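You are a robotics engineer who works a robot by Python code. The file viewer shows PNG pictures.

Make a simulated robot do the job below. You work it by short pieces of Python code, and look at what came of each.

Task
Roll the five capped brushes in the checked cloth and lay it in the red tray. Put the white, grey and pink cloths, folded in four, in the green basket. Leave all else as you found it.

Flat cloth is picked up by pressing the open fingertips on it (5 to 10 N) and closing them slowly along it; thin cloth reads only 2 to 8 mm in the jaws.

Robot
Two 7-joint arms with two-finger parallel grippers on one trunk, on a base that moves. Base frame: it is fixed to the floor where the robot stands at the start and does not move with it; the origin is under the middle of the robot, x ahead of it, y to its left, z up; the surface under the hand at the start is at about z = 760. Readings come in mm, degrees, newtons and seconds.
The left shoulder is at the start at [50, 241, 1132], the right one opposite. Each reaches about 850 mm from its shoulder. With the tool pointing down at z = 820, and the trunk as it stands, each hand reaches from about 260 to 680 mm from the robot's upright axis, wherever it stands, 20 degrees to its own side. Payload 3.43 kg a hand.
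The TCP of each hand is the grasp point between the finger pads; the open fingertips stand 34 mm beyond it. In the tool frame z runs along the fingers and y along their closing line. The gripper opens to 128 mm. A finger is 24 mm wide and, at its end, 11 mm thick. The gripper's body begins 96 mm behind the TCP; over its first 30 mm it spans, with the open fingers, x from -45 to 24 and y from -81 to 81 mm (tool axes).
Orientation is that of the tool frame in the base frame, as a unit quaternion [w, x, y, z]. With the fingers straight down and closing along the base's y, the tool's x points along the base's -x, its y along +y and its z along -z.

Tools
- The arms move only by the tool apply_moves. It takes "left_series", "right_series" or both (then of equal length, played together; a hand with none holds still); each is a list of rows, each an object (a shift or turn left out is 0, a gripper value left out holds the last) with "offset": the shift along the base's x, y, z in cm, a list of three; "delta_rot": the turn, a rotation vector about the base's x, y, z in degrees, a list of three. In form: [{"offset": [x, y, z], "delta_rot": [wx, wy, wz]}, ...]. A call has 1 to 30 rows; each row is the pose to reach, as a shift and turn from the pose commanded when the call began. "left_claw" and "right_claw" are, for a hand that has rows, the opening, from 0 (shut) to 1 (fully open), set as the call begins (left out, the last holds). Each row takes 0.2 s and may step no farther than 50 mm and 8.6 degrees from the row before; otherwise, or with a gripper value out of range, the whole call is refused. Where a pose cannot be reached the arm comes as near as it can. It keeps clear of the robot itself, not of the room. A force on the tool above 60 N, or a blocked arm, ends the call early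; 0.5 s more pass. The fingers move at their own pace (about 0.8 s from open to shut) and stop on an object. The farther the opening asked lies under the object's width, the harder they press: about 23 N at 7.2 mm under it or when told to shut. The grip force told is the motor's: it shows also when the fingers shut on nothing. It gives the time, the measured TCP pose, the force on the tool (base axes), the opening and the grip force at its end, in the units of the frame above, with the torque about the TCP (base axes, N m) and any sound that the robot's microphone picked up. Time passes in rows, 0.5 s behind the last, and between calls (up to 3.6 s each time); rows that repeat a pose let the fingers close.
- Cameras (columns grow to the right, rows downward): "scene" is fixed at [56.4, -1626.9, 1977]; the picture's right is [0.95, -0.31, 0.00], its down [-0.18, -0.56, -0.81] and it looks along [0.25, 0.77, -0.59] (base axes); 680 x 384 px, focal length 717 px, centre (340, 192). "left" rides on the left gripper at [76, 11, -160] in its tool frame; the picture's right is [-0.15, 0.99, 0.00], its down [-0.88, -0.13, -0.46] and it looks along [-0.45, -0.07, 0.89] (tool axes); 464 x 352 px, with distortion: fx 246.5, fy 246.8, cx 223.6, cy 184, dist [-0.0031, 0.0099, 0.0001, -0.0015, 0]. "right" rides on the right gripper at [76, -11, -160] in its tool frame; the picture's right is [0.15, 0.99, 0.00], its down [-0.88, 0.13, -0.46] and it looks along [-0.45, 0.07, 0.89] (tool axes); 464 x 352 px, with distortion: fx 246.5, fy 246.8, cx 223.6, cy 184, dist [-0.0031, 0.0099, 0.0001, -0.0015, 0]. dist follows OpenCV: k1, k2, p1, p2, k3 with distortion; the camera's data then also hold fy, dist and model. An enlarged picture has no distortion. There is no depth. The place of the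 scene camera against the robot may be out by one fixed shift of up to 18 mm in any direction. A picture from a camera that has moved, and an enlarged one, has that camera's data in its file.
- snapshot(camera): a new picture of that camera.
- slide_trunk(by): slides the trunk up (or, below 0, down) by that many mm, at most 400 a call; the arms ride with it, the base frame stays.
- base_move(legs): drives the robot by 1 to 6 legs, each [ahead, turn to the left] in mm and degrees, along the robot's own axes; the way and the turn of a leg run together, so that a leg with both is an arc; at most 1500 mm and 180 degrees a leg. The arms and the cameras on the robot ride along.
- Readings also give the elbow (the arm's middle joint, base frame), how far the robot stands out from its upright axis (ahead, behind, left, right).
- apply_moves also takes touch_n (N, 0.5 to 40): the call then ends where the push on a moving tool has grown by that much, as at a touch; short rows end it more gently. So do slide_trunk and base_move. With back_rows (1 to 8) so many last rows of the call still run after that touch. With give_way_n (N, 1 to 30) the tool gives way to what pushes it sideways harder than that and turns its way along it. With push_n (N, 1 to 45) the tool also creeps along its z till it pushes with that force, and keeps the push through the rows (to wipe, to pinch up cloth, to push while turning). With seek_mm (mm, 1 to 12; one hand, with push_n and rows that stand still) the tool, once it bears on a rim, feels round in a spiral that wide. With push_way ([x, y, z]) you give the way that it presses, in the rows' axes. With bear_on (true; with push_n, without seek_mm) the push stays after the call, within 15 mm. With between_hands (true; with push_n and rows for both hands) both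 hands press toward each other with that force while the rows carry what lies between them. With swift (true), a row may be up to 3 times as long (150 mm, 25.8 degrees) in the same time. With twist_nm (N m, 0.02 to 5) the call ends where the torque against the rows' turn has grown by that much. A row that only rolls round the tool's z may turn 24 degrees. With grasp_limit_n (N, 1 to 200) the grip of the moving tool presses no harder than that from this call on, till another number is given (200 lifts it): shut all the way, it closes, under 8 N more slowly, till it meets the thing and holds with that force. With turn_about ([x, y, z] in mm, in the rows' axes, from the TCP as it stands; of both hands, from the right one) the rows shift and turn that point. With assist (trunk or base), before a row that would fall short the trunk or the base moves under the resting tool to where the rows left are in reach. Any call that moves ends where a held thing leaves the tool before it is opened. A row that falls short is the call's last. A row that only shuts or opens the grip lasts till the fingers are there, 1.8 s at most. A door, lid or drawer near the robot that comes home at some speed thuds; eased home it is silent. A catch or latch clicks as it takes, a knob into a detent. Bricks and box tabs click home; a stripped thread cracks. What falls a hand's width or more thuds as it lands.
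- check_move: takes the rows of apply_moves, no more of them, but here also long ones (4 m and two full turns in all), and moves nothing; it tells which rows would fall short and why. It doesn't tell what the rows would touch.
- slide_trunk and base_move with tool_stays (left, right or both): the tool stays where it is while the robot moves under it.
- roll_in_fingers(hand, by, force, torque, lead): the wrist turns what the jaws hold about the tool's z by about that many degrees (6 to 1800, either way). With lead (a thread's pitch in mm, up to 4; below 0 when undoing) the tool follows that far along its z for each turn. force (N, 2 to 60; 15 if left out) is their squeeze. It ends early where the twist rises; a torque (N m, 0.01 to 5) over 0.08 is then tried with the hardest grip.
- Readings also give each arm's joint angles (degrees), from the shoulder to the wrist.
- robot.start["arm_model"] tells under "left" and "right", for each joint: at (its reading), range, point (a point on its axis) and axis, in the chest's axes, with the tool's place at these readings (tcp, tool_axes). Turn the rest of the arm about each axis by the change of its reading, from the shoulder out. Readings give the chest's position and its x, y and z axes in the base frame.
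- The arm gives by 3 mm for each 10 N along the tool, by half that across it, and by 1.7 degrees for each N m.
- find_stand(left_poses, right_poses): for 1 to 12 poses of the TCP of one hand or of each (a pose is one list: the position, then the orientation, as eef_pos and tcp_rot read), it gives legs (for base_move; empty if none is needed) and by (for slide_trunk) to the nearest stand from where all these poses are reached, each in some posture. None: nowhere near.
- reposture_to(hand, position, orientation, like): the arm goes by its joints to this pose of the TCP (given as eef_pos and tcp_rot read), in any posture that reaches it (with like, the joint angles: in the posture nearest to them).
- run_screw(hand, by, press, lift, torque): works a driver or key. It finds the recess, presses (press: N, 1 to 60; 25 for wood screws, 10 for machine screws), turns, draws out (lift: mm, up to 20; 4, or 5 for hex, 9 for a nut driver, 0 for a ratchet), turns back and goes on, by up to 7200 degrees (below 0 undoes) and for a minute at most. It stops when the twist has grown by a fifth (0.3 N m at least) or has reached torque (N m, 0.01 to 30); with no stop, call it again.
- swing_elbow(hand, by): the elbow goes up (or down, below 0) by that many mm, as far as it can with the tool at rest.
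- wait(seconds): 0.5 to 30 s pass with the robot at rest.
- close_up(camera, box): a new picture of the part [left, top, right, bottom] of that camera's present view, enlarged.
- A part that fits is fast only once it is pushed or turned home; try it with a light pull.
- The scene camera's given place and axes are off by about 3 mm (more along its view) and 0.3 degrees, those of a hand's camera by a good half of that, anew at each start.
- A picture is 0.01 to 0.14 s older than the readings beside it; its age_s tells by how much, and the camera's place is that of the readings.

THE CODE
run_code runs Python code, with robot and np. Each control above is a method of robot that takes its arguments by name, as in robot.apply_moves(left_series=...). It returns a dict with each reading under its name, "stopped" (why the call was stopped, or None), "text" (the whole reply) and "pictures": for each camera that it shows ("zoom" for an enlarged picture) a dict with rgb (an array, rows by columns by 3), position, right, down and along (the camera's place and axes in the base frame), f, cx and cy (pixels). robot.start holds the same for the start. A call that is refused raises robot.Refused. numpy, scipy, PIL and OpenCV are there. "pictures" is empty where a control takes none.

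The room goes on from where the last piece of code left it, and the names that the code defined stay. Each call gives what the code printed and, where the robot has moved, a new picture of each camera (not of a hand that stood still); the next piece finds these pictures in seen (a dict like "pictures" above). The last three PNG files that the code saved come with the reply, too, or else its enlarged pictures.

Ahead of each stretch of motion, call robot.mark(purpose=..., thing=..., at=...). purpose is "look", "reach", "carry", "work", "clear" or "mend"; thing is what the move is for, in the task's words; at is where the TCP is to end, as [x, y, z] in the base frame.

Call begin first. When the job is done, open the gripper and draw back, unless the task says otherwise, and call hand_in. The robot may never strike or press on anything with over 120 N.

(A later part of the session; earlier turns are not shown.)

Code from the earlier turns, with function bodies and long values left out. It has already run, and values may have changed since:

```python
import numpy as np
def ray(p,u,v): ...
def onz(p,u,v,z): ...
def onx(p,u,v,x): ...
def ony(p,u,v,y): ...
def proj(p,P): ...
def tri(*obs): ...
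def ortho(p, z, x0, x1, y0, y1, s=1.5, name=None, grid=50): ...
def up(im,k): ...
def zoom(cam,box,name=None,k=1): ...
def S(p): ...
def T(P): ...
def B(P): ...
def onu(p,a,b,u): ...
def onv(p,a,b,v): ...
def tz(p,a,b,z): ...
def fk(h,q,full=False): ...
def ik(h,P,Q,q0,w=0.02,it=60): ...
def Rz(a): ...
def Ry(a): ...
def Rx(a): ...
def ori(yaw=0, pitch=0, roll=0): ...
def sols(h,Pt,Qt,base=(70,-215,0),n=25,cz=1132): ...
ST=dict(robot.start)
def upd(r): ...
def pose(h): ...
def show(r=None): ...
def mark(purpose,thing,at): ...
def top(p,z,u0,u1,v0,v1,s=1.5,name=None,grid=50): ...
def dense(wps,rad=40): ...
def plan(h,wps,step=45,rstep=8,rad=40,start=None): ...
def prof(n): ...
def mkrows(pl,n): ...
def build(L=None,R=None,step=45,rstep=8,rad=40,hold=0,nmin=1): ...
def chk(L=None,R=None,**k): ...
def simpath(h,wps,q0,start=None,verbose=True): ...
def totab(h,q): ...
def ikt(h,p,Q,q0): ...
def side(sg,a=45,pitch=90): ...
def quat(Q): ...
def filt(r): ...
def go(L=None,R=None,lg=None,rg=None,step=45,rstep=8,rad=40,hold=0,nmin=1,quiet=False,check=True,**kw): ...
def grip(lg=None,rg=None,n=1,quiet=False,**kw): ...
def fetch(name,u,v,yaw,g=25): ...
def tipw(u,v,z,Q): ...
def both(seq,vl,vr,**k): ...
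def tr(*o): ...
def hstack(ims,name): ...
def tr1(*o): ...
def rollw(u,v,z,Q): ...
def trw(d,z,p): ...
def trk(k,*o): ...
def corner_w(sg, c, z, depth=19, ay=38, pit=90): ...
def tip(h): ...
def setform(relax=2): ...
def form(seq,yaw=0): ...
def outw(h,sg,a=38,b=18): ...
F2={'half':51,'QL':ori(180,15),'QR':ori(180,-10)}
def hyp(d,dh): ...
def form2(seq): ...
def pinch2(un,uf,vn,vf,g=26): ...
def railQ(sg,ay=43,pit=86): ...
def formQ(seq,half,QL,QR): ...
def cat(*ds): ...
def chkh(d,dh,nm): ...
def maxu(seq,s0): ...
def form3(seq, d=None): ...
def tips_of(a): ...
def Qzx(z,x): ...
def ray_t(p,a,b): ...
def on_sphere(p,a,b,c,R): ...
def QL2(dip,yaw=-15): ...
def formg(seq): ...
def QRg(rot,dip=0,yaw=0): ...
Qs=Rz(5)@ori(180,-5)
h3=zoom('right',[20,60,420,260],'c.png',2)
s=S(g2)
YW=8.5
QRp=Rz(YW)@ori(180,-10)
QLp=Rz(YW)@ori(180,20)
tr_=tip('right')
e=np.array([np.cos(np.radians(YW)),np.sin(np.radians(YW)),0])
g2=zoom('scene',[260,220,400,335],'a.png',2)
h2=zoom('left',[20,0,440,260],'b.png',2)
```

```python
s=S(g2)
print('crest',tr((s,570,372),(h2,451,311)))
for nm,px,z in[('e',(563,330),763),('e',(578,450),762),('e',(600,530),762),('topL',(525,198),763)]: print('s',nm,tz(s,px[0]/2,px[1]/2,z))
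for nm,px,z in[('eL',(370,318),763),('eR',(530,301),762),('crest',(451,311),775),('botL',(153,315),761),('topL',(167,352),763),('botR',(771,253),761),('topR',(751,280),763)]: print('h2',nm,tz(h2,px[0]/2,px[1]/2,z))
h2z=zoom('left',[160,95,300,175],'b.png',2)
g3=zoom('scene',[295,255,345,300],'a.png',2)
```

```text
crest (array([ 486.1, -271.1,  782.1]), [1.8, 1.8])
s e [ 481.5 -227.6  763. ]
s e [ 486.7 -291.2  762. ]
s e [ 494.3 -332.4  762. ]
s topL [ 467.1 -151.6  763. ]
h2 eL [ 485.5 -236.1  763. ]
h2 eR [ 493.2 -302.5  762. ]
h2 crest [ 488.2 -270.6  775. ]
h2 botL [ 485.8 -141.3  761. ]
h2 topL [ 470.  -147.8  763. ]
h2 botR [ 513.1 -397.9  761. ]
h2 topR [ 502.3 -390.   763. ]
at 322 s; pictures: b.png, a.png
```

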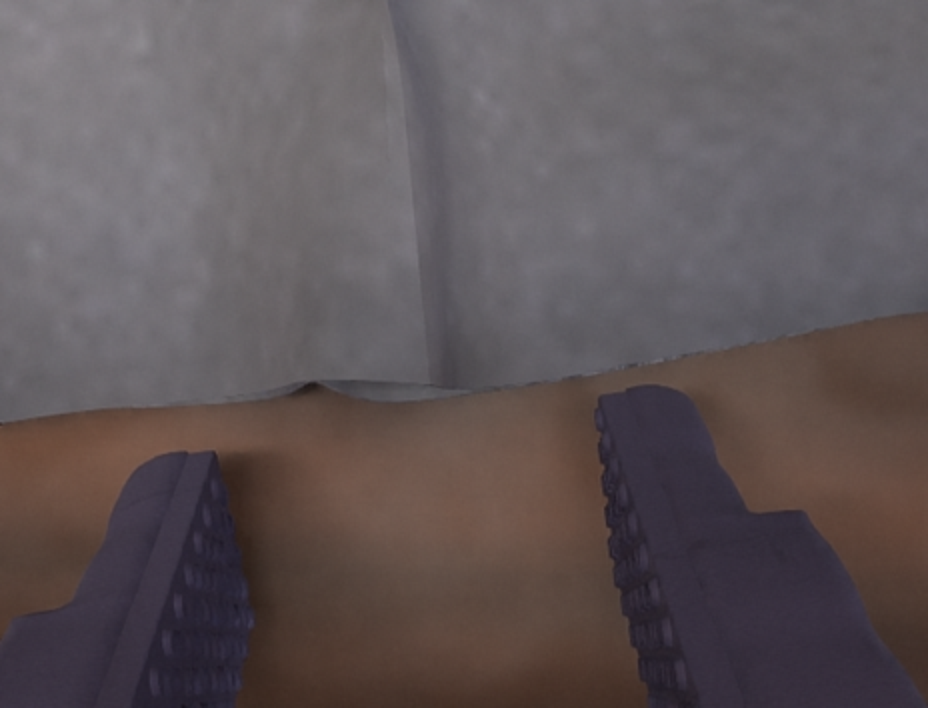

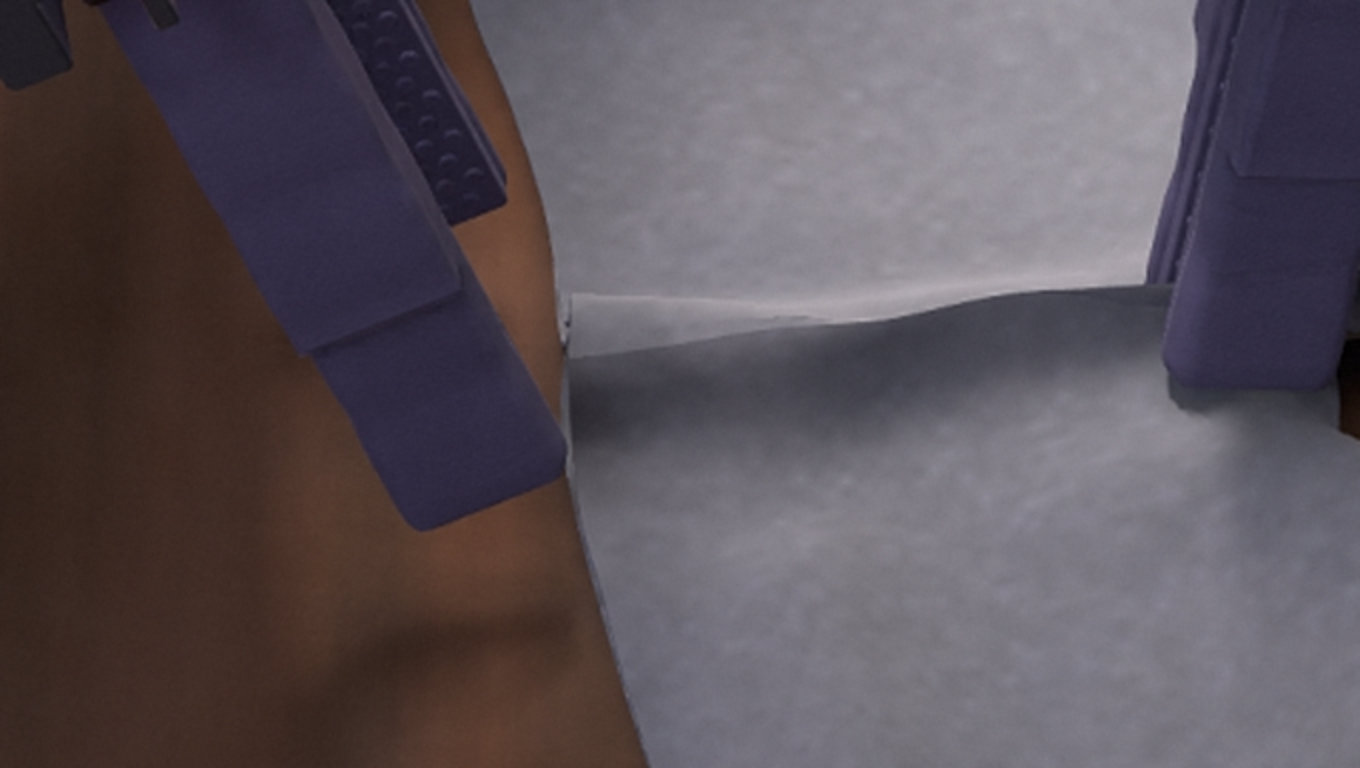

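```python
go(L=[tipw(497,-266.5,785,QLp),tipw(502,-265.5,767.5,QLp)],step=16,rad=10,quiet=True)
grip(lg=46,n=3,push_n=8,quiet=True)
grip(lg=0,n=6,push_n=8,grasp_limit_n=7.9)
print(tip('left'),tip('right'))
g2=zoom('scene',[280,235,390,325],'a.png',2)
h2=zoom('left',[20,0,440,260],'b.png',2)
```

```text
t 328.6 stopped: None
left [ 492.8 -268.   797.9] z [0.34, 0.04, -0.94] x [0.93, 0.14, 0.35] gap 2.7 grip 8.5 F [ 0.9 -1.6  8.9] q [79, 16, -101, 112, -122, 92, 123]
right [ 586.6 -253.7  802.3] z [-0.18, -0.02, -0.98] x [0.97, 0.14, -0.18] gap 1.9 grip 22.8 F [-1.2  0.8  0.2] q [82, -18, -98, 35, -85, 90, 29]
[ 504.5 -266.4  766. ] [ 580.5 -254.5  768.9]
at 329 s; pictures: scene, left, a.png, b.png
```

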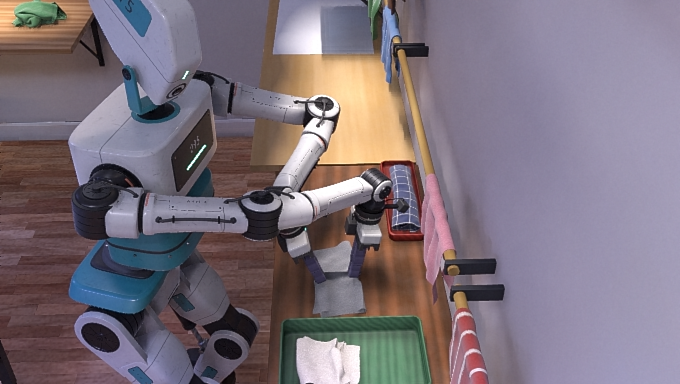

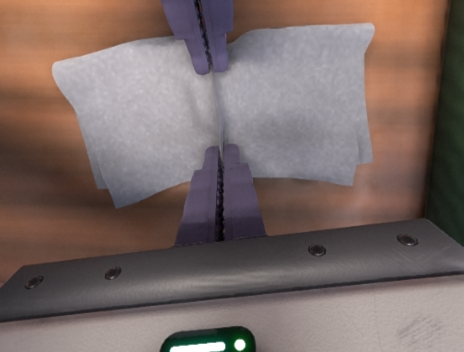

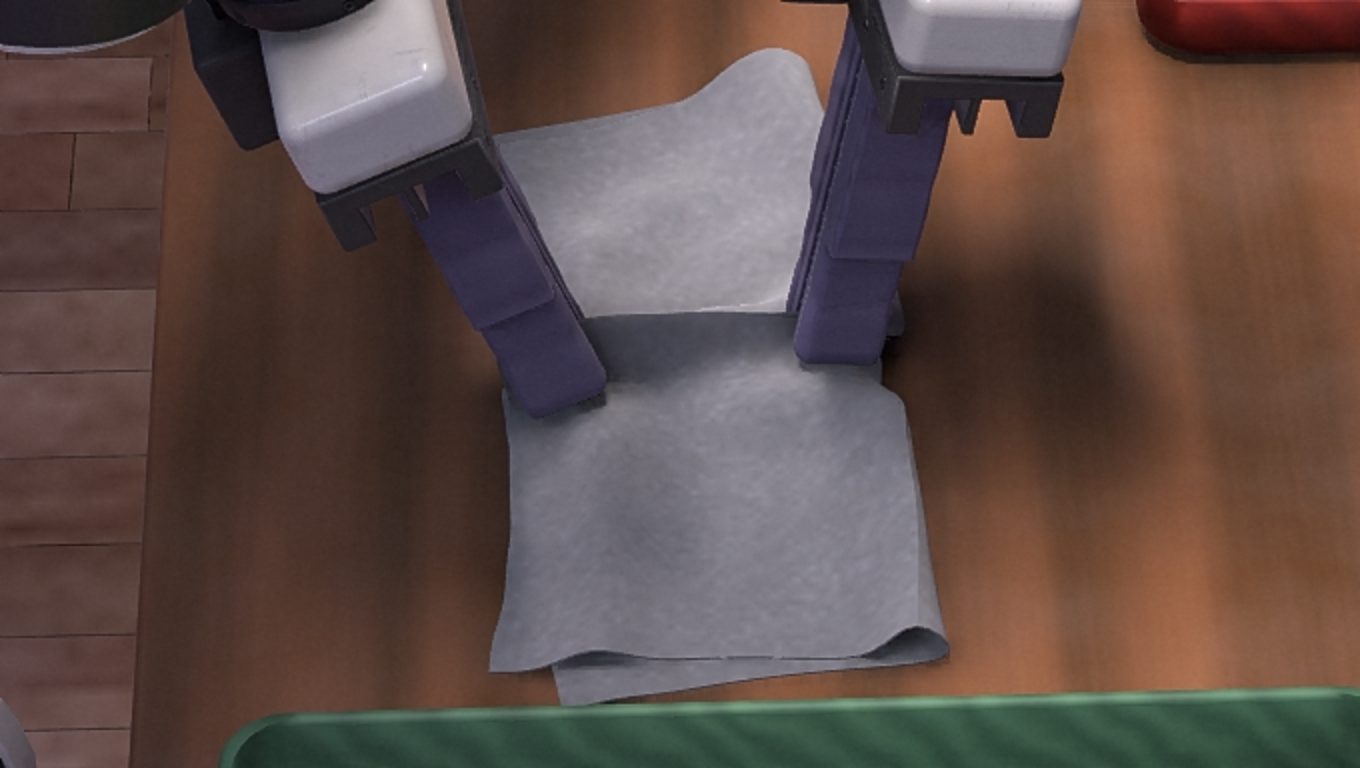

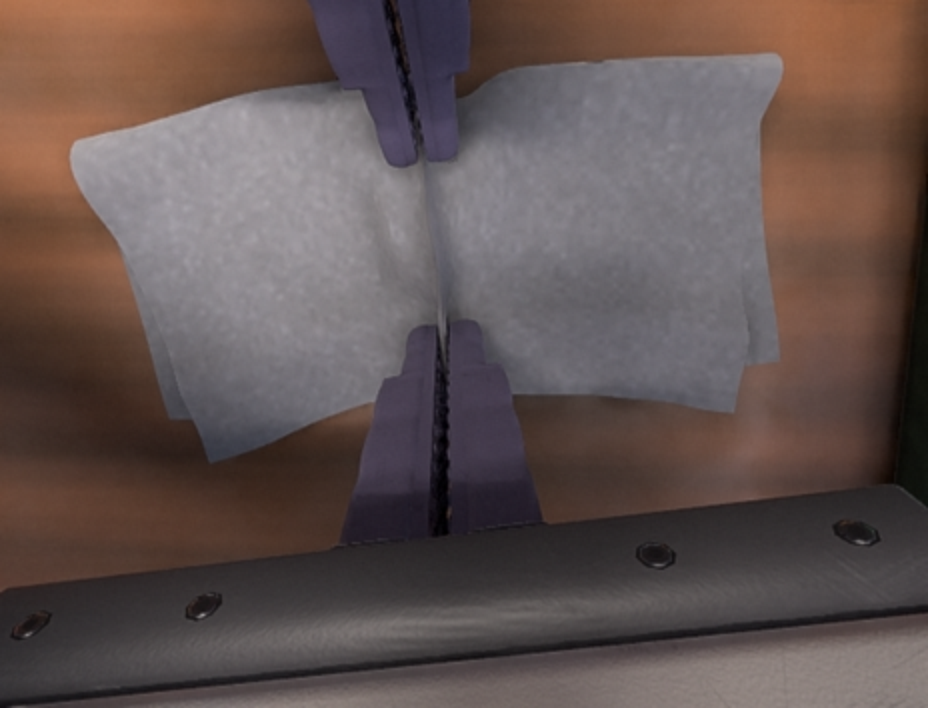

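```python
F2['QL']=ori(180,20); F2['QR']=ori(180,-10); F2['half']=38.2; F2['dz']=5
def form2(seq):
    L=[];R=[]
    for u,v,z,yaw,ln in seq:
        e=Rz(yaw)@np.array([-F2['half'],0,0])-np.array([0,0,F2['dz']/2]); M=Rz(yaw)@Rx(-ln)
        L.append(tipw(*(np.array([u,v,z])+e),M@F2['QL'])); R.append(tipw(*(np.array([u,v,z])-e),M@F2['QR']))
    return dict(L=L,R=R)
mark('work','grey cloth: second fold, lift by the middle',(520,-280,935))
r=go(**form2([(541,-260.5,805,8.5,0),(522,-280,900,0,0)]),lg=0,rg=0,step=20,grasp_limit_n=200)
g2=zoom('scene',[280,215,390,315],'a.png',2)
h2=zoom('left',[110,0,330,200],'b.png',2)
h3=zoom('right',[140,70,310,200],'c.png',2)
```

```text
t 330.8 stopped: None
left [ 471.7 -278.7  925.7] z [0.34, 0.01, -0.94] x [0.94, -0.0, 0.34] gap 2.3 grip 7.5 F [-0.9 -0.2 -0.2] q [95, 15, -90, 118, -103, 98, 117]
right [ 567.  -280.3  936. ] z [-0.17, 0.0, -0.98] x [0.98, 0.0, -0.17] gap 1.9 grip 23.1 F [-1.5 -0.7  1.6] q [95, -5, -90, 57, -78, 99, 47]
at 331 s; pictures: scene, right, left, a.png, b.png, c.png
```

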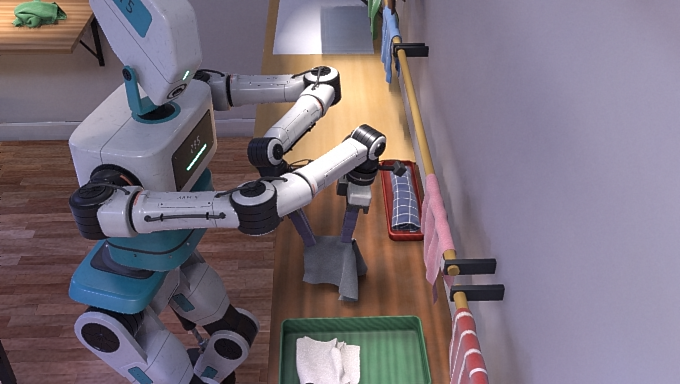

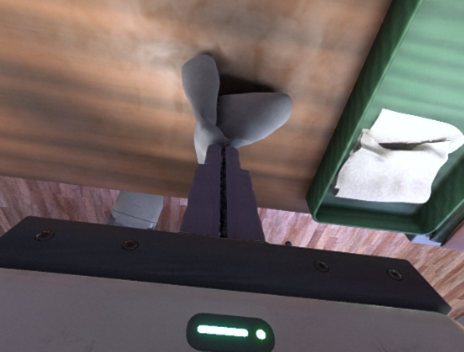

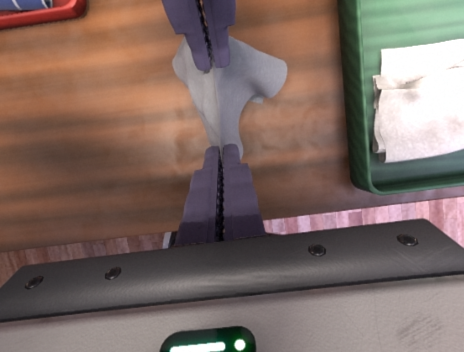

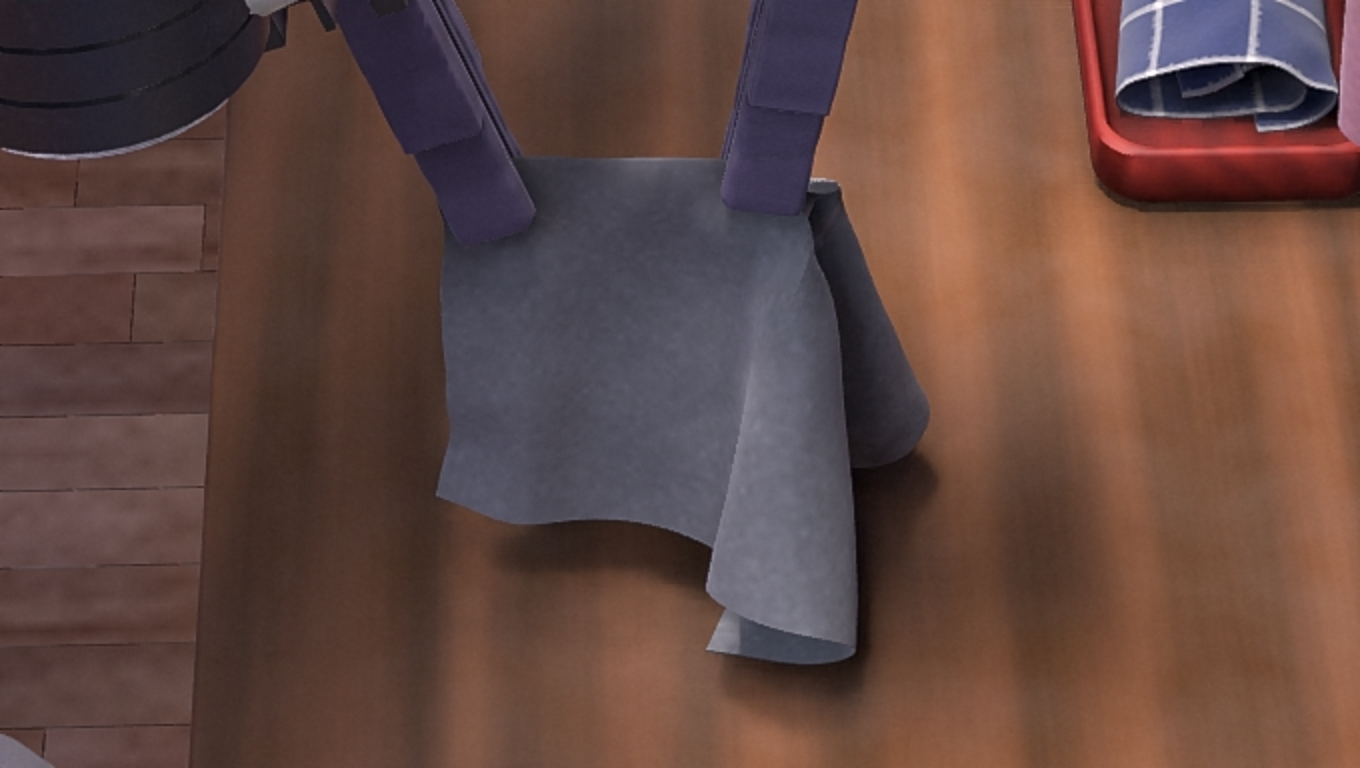

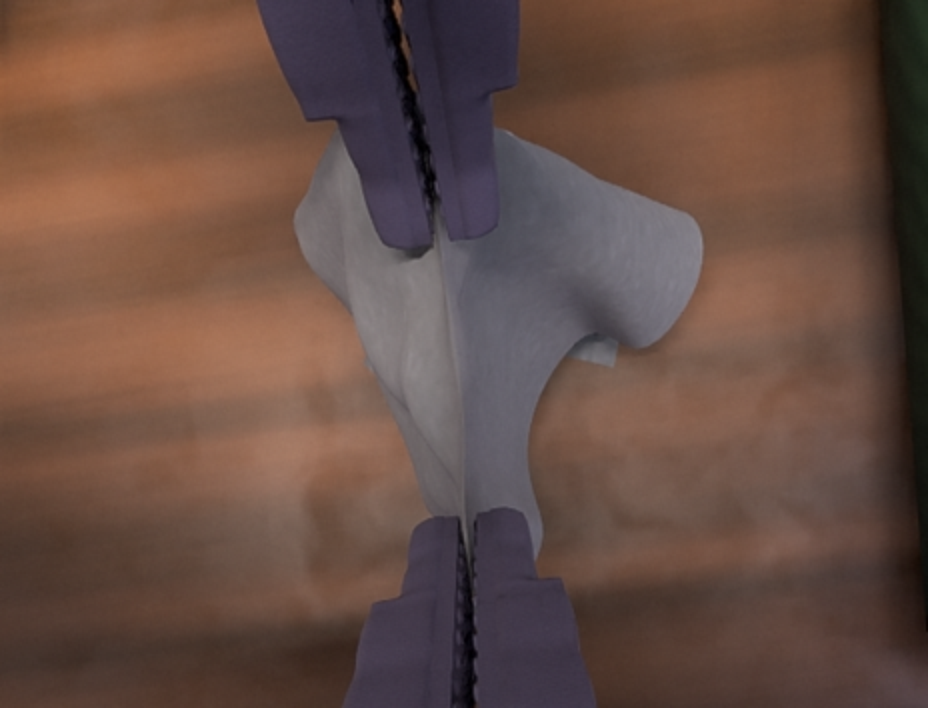

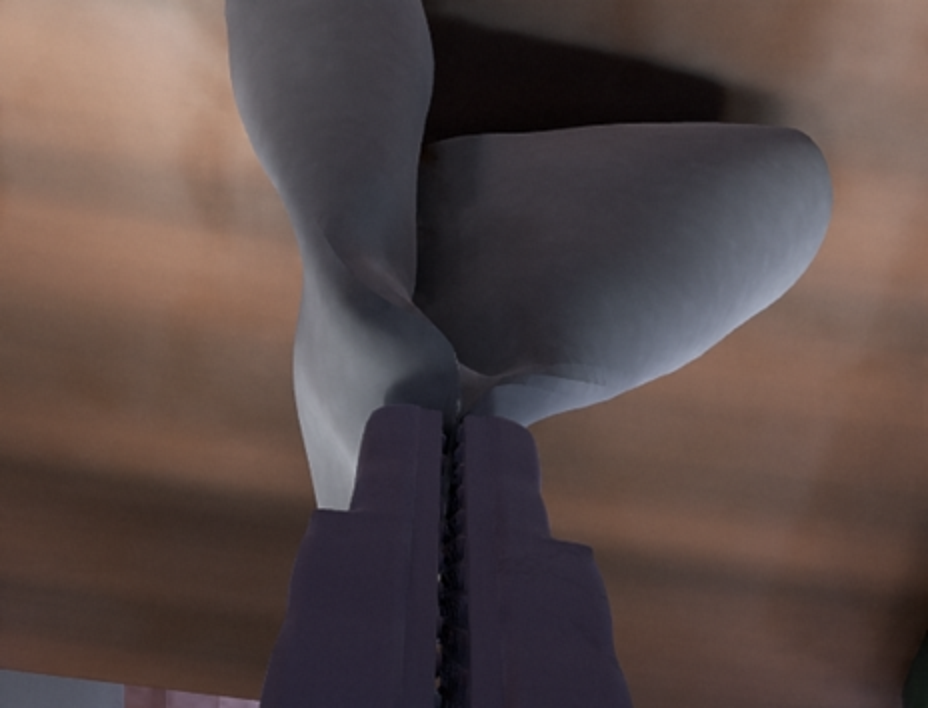

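```python
g=zoom('scene',[240,170,340,384],'a.png',2)
print({k:ST[k] for k in ST if 'base' in k or 'chest' in k or 'stand' in k})
```

```text
{'stands out': [600.0, 280.0, 350.0, 300.0], 'chest position': [37.0, -220.4, 1128.4], 'chest axes': [[0.8542, -0.5199, -0.0001], [0.5199, 0.8542, 0.0], [0.0001, 0.0, 1.0]]}
at 331 s; pictures: a.png
```

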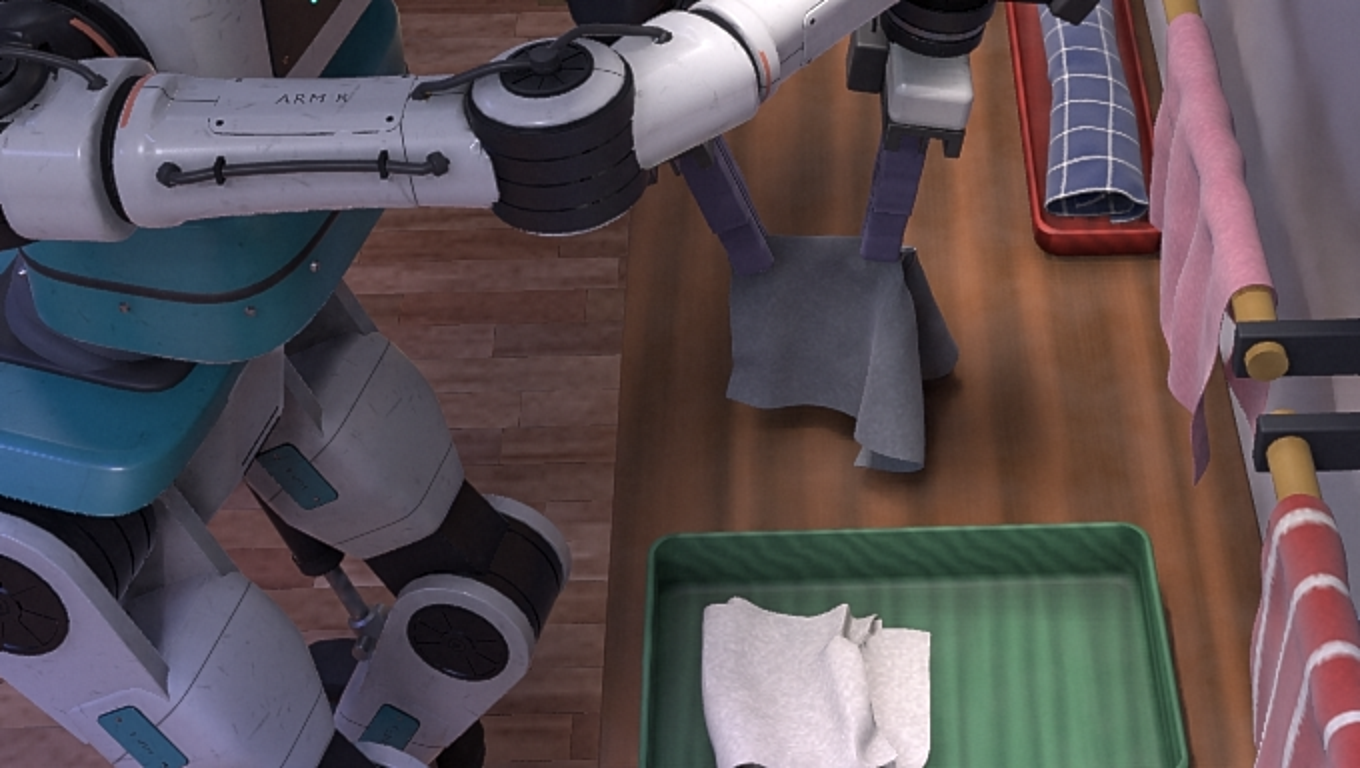

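```python
s=S(g)
for px in[(631,170),(620,400),(612,520),(602,680)]: print(tz(s,px[0]/2,px[1]/2,760))
print(tz(s,728/2,399/2,800), tip('left'))
```

```text
[383.2  -9.8 760. ]
[ 385.  -264.6  760. ]
[ 384.4 -377.4  760. ]
[ 384.  -510.9  760. ]
[ 460.4 -308.7  800. ] [ 483.2 -278.5  893.7]
at 331 s; pictures: none, as the robot has not moved
```

```python
mark('mend','grey cloth: bring its open side over the table edge',(415,-250,930))
r=upd(robot.base_move(legs=[[-110,0]])); show(r)
print(tip('left'),tip('right'),T(np.array(ST['chest position'])))
QLc,QRc=pose('left')[1],pose('right')[1]
print(np.degrees(np.arctan2(QLc[1,0],QLc[0,0])))
seq=[(415.5,-345,915,0,10),(415.5,-345,868,0,28),(415.5,-300,822,0,40),(415.5,-255,788,0,45),(415.5,-222,781,0,45)]
chk(**form2(seq),step=25,rad=25)
```

```text
t 332.5 stopped: None
left [ 360.  -247.6  926.6] z [0.34, 0.01, -0.94] x [0.94, -0.0, 0.34] gap 2.3 grip 7.3 F [-1.4 -0.6 -0.7] q [95, 15, -90, 118, -103, 98, 118]
right [ 454.9 -249.3  936.8] z [-0.17, 0.0, -0.99] x [0.99, 0.0, -0.17] gap 1.9 grip 23.0 F [-1.2 -1.   1.4] q [95, -5, -91, 57, -78, 99, 47]
[ 371.6 -247.4  894.6] [ 449.1 -249.3  903.3] [ -16.5 -170.8 1128.4]
-0.005441782799911337
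rows 14
right hand would fall short: row 8, 9, 10, 11, 12, 13, 14 (row 8: the arm would meet the robot's body; short by 20.0 mm and 4.0 degrees; no clear posture reaches the last pose from here; with assist the robot looks for a place from which the rows are in reach)
at 333 s; pictures: scene, right, left
```

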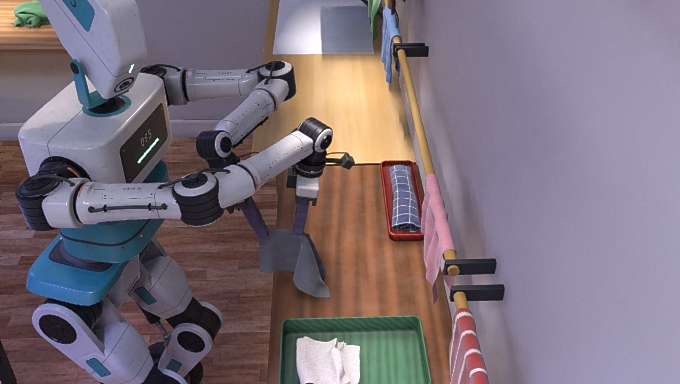

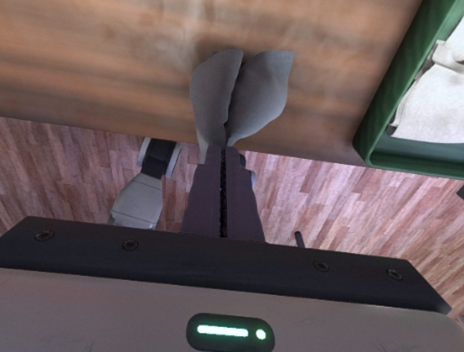

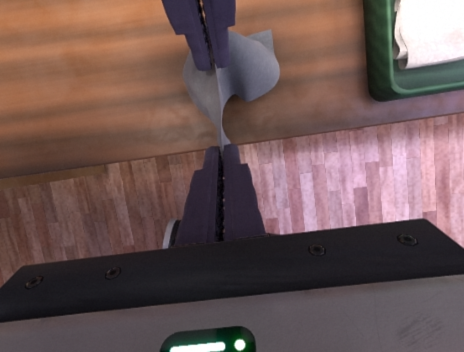

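```python
def form4(seq):
    L=[];R=[]
    for u,v,z,ll,lr in seq:
        L.append(tipw(u,v,z,Rx(-ll)@F2['QL'])); R.append(tipw(u+77,v,z+6,Rx(-lr)@F2['QR']))
    return dict(L=L,R=R)
for lr in(25,15,5):
    seq=[(376,-340,905,10,lr/3),(376,-345,865,25,lr/2),(376,-305,822,35,lr),(376,-262,788,40,lr),(376,-228,779,42,lr)]
    chk(**form4(seq),step=25,rad=25)
```

```text
rows 13
right hand would fall short: row 9, 10, 11, 12, 13 (row 9: the arm would meet the robot's body; short by 10.0 mm and 1.0 degrees; no clear posture reaches the last pose from here; it does with the tool turned by [28.0, -10.0, -5.0] degrees about the base axes; with assist the robot looks for a place from which the rows are in reach)
rows 13
right hand would fall short: row 11, 12, 13 (row 11: the arm would meet the robot's body; short by 4.0 mm and 0.0 degrees; no clear posture reaches the last pose from here; it does with the tool turned by [28.0, -9.0, -5.0] degrees about the base axes; with assist the robot looks for a place from which the rows are in reach)
rows 13
every row is in reach
at 334 s; pictures: scene, right
```

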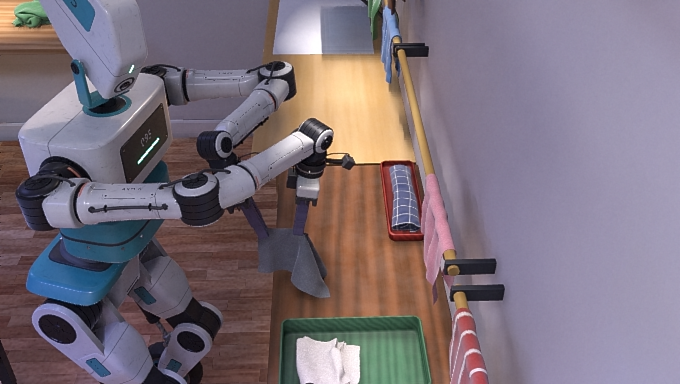

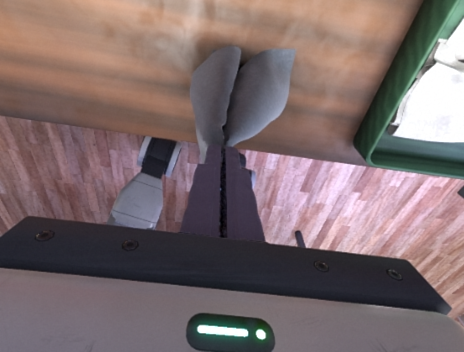

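```python
lr=7
seq=[(376,-325,912,8,lr/3),(376,-350,868,25,lr/2),(376,-305,822,35,lr),(376,-262,788,40,lr),(376,-230,779,42,lr)]
mark('mend','grey cloth: lay its outer corners over the table edge',(410,-225,808))
r=go(**form4(seq),lg=0,grasp_limit_n=190,step=25,rad=25)
g2=zoom('scene',[235,215,375,335],'a.png',2)
h2=zoom('left',[120,0,420,230],'b.png',2)
h3=zoom('right',[140,30,420,240],'c.png',2)
```

```text
t 337.2 stopped: None
left [ 366.2 -209.2  801.9] z [0.34, -0.63, -0.7] x [0.94, 0.23, 0.25] gap 2.3 grip 7.5 F [ 0.5 -1.  -0.3] q [62, 53, -101, 135, -164, 49, 128]
right [ 460.5 -226.7  816.6] z [-0.17, -0.12, -0.98] x [0.98, -0.02, -0.17] gap 1.9 grip 22.7 F [-0.7 -0.4  1.4] q [84, -16, -99, 44, -86, 93, 45]
at 337 s; pictures: scene, right, left, a.png, b.png, c.png
```

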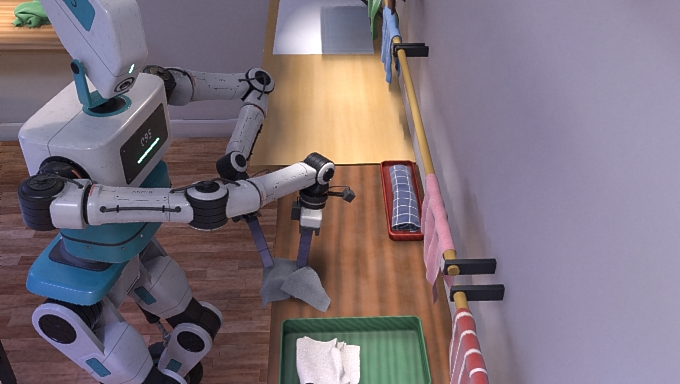

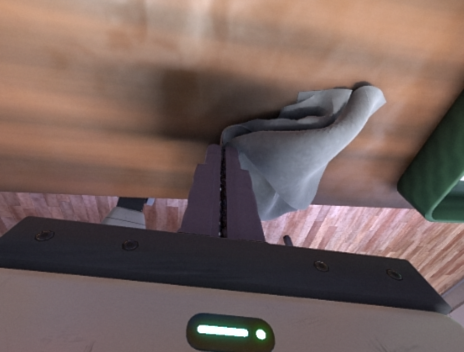

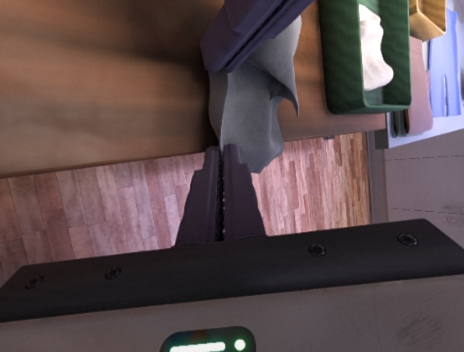

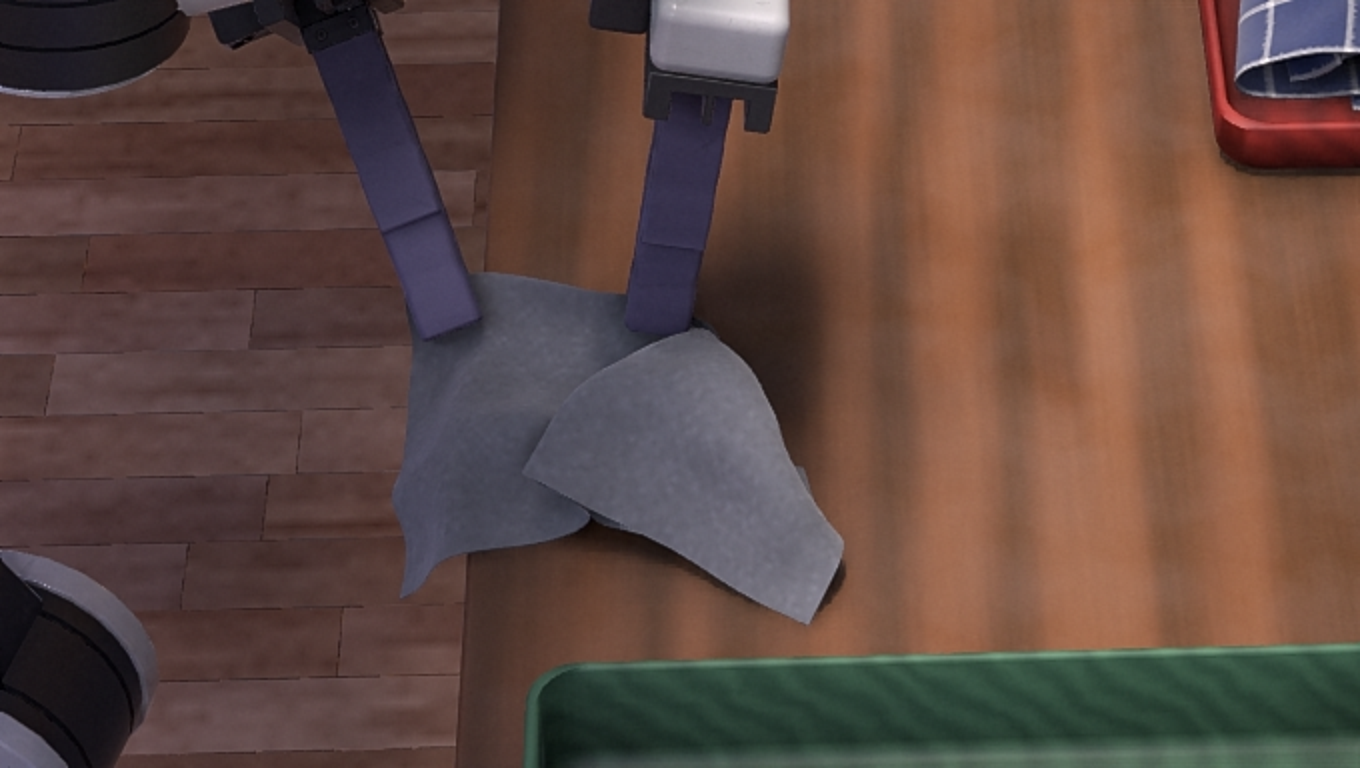

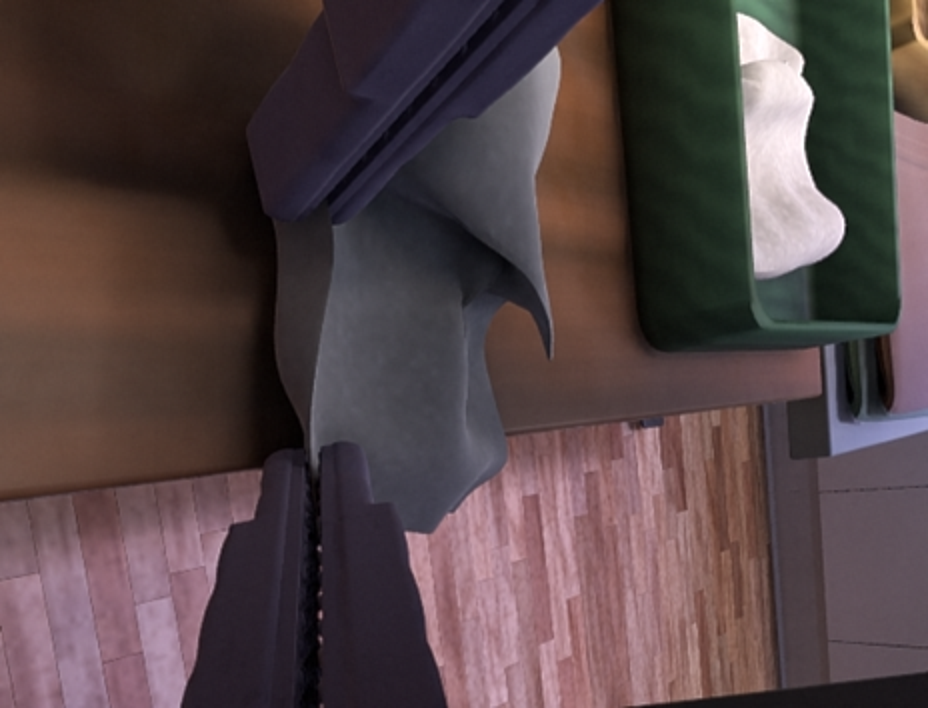

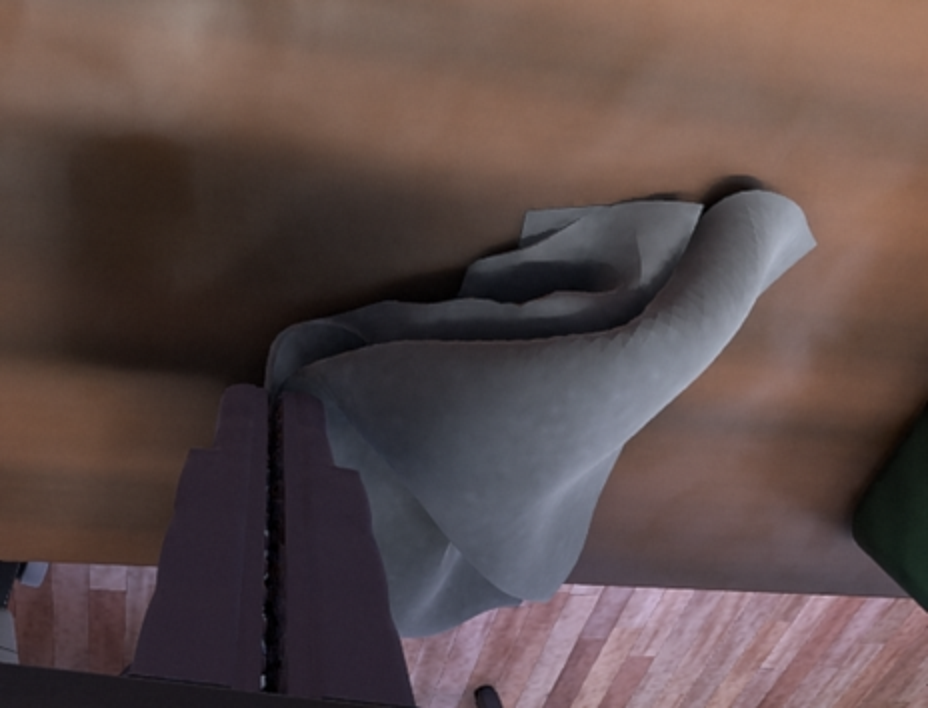

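```python
g2=zoom('scene',[245,262,315,315],'a.png',2)
h2=zoom('left',[215,110,305,190],'b.png',2)
h3=zoom('right',[240,170,330,235],'c.png',2)
```

```text
at 337 s; pictures: a.png, b.png, c.png
```

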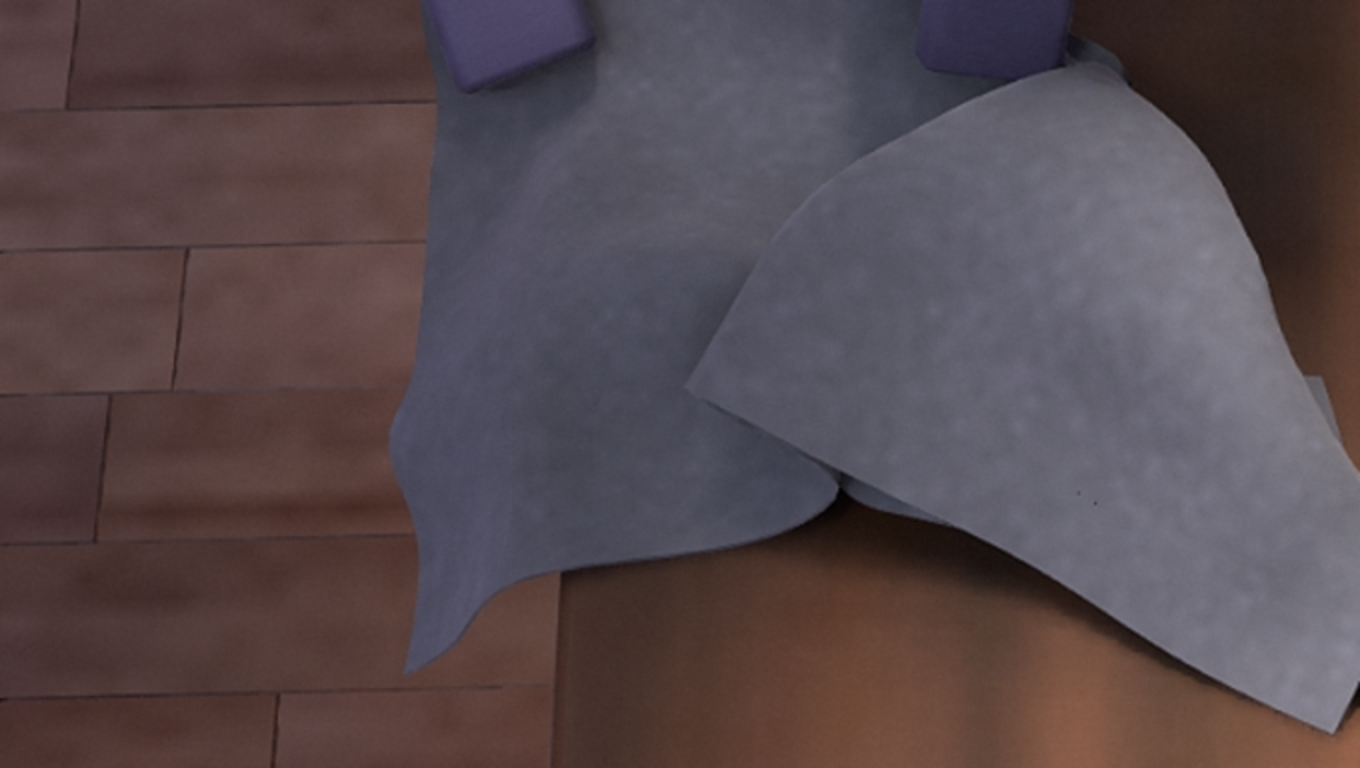

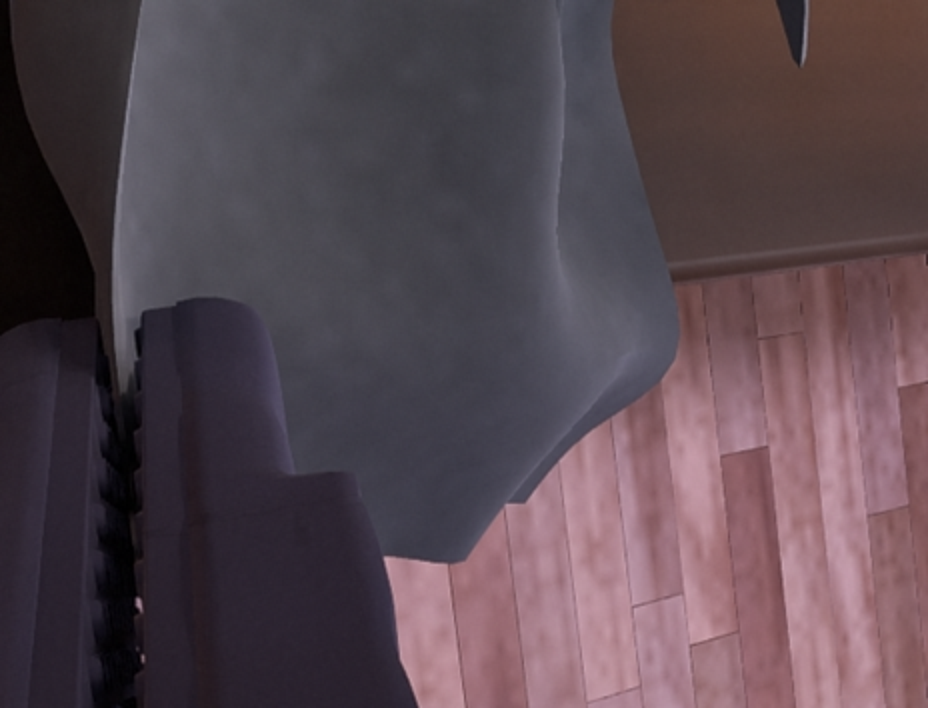

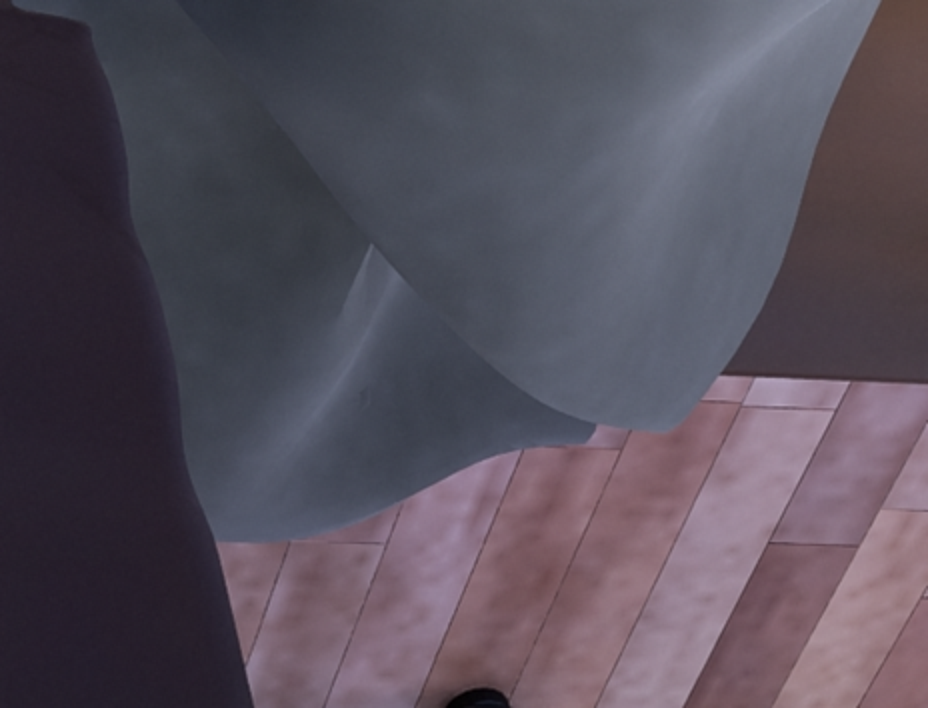

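```python
s=S(g2)
print('corner',tr((s,405,675),(h2,524,502),(h3,588,442)))
print('bulge',tr((s,390,445),(h2,462,562),(h3,260,542)))
print('edge',tr((s,520,580),(h2,678,350)))
print('flap corner',tr((s,686,388),(h2,803,67),(h3,672,431)))
print(tip('left'))
```

```text
corner (array([ 359.4, -337.3,  737.6]), [3.0, 7.0, 7.0])
bulge (array([ 355.3, -297.6,  754.5]), [1.5, 2.4, 1.4])
edge (array([ 378.4, -335.1,  759.8]), [0.8, 0.8])
flap corner (array([ 407.4, -320.7,  790.1]), [2.0, 2.8, 1.9])
[ 377.8 -230.5  778. ]
at 337 s; pictures: none, as the robot has not moved
```

```python
Qc=Qzx((np.sin(np.radians(15))*np.cos(np.radians(30)),np.cos(np.radians(15))*np.cos(np.radians(30)),-0.5),(1,-0.27,0.12))
pr,Qr=pose('right')
R=[(pr+np.array([3,2,50]),Qr),tipw(405,-345,850,Rz(-8)@ori(180,0,32)),tipw(352,-392,765,Qc)]
chk(R=R+[tipw(367,-318,752,Qc)],step=35,rad=25)
grip(lg=0,n=1,grasp_limit_n=200,quiet=True)
mark('reach','grey cloth: both outer corners',(345,-420,782))
grip(rg=14,n=1,quiet=True)
r=go(R=R,rg=50,step=35,rad=25)
g2=zoom('scene',[235,245,345,335],'a.png',2)
h3=zoom('right',[120,40,320,220],'c.png',2)
h2=zoom('left',[200,80,400,230],'b.png',2)
```

```text
rows 14
every row is in reach
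t 341.4 stopped: None
left [ 366.4 -209.   801.9] z [0.34, -0.63, -0.7] x [0.94, 0.23, 0.25] gap 2.3 grip 7.9 F [-0.1 -0.8 -0.2] q [62, 53, -101, 135, -164, 49, 128]
right [ 344.7 -420.1  781.6] z [0.22, 0.84, -0.5] x [0.97, -0.21, 0.08] gap 49.8 grip 0.1 F [ 2.7  3.3 -0.4] q [43, 59, -70, 94, -49, 51, -6]
at 341 s; pictures: scene, right, a.png, c.png, b.png
```

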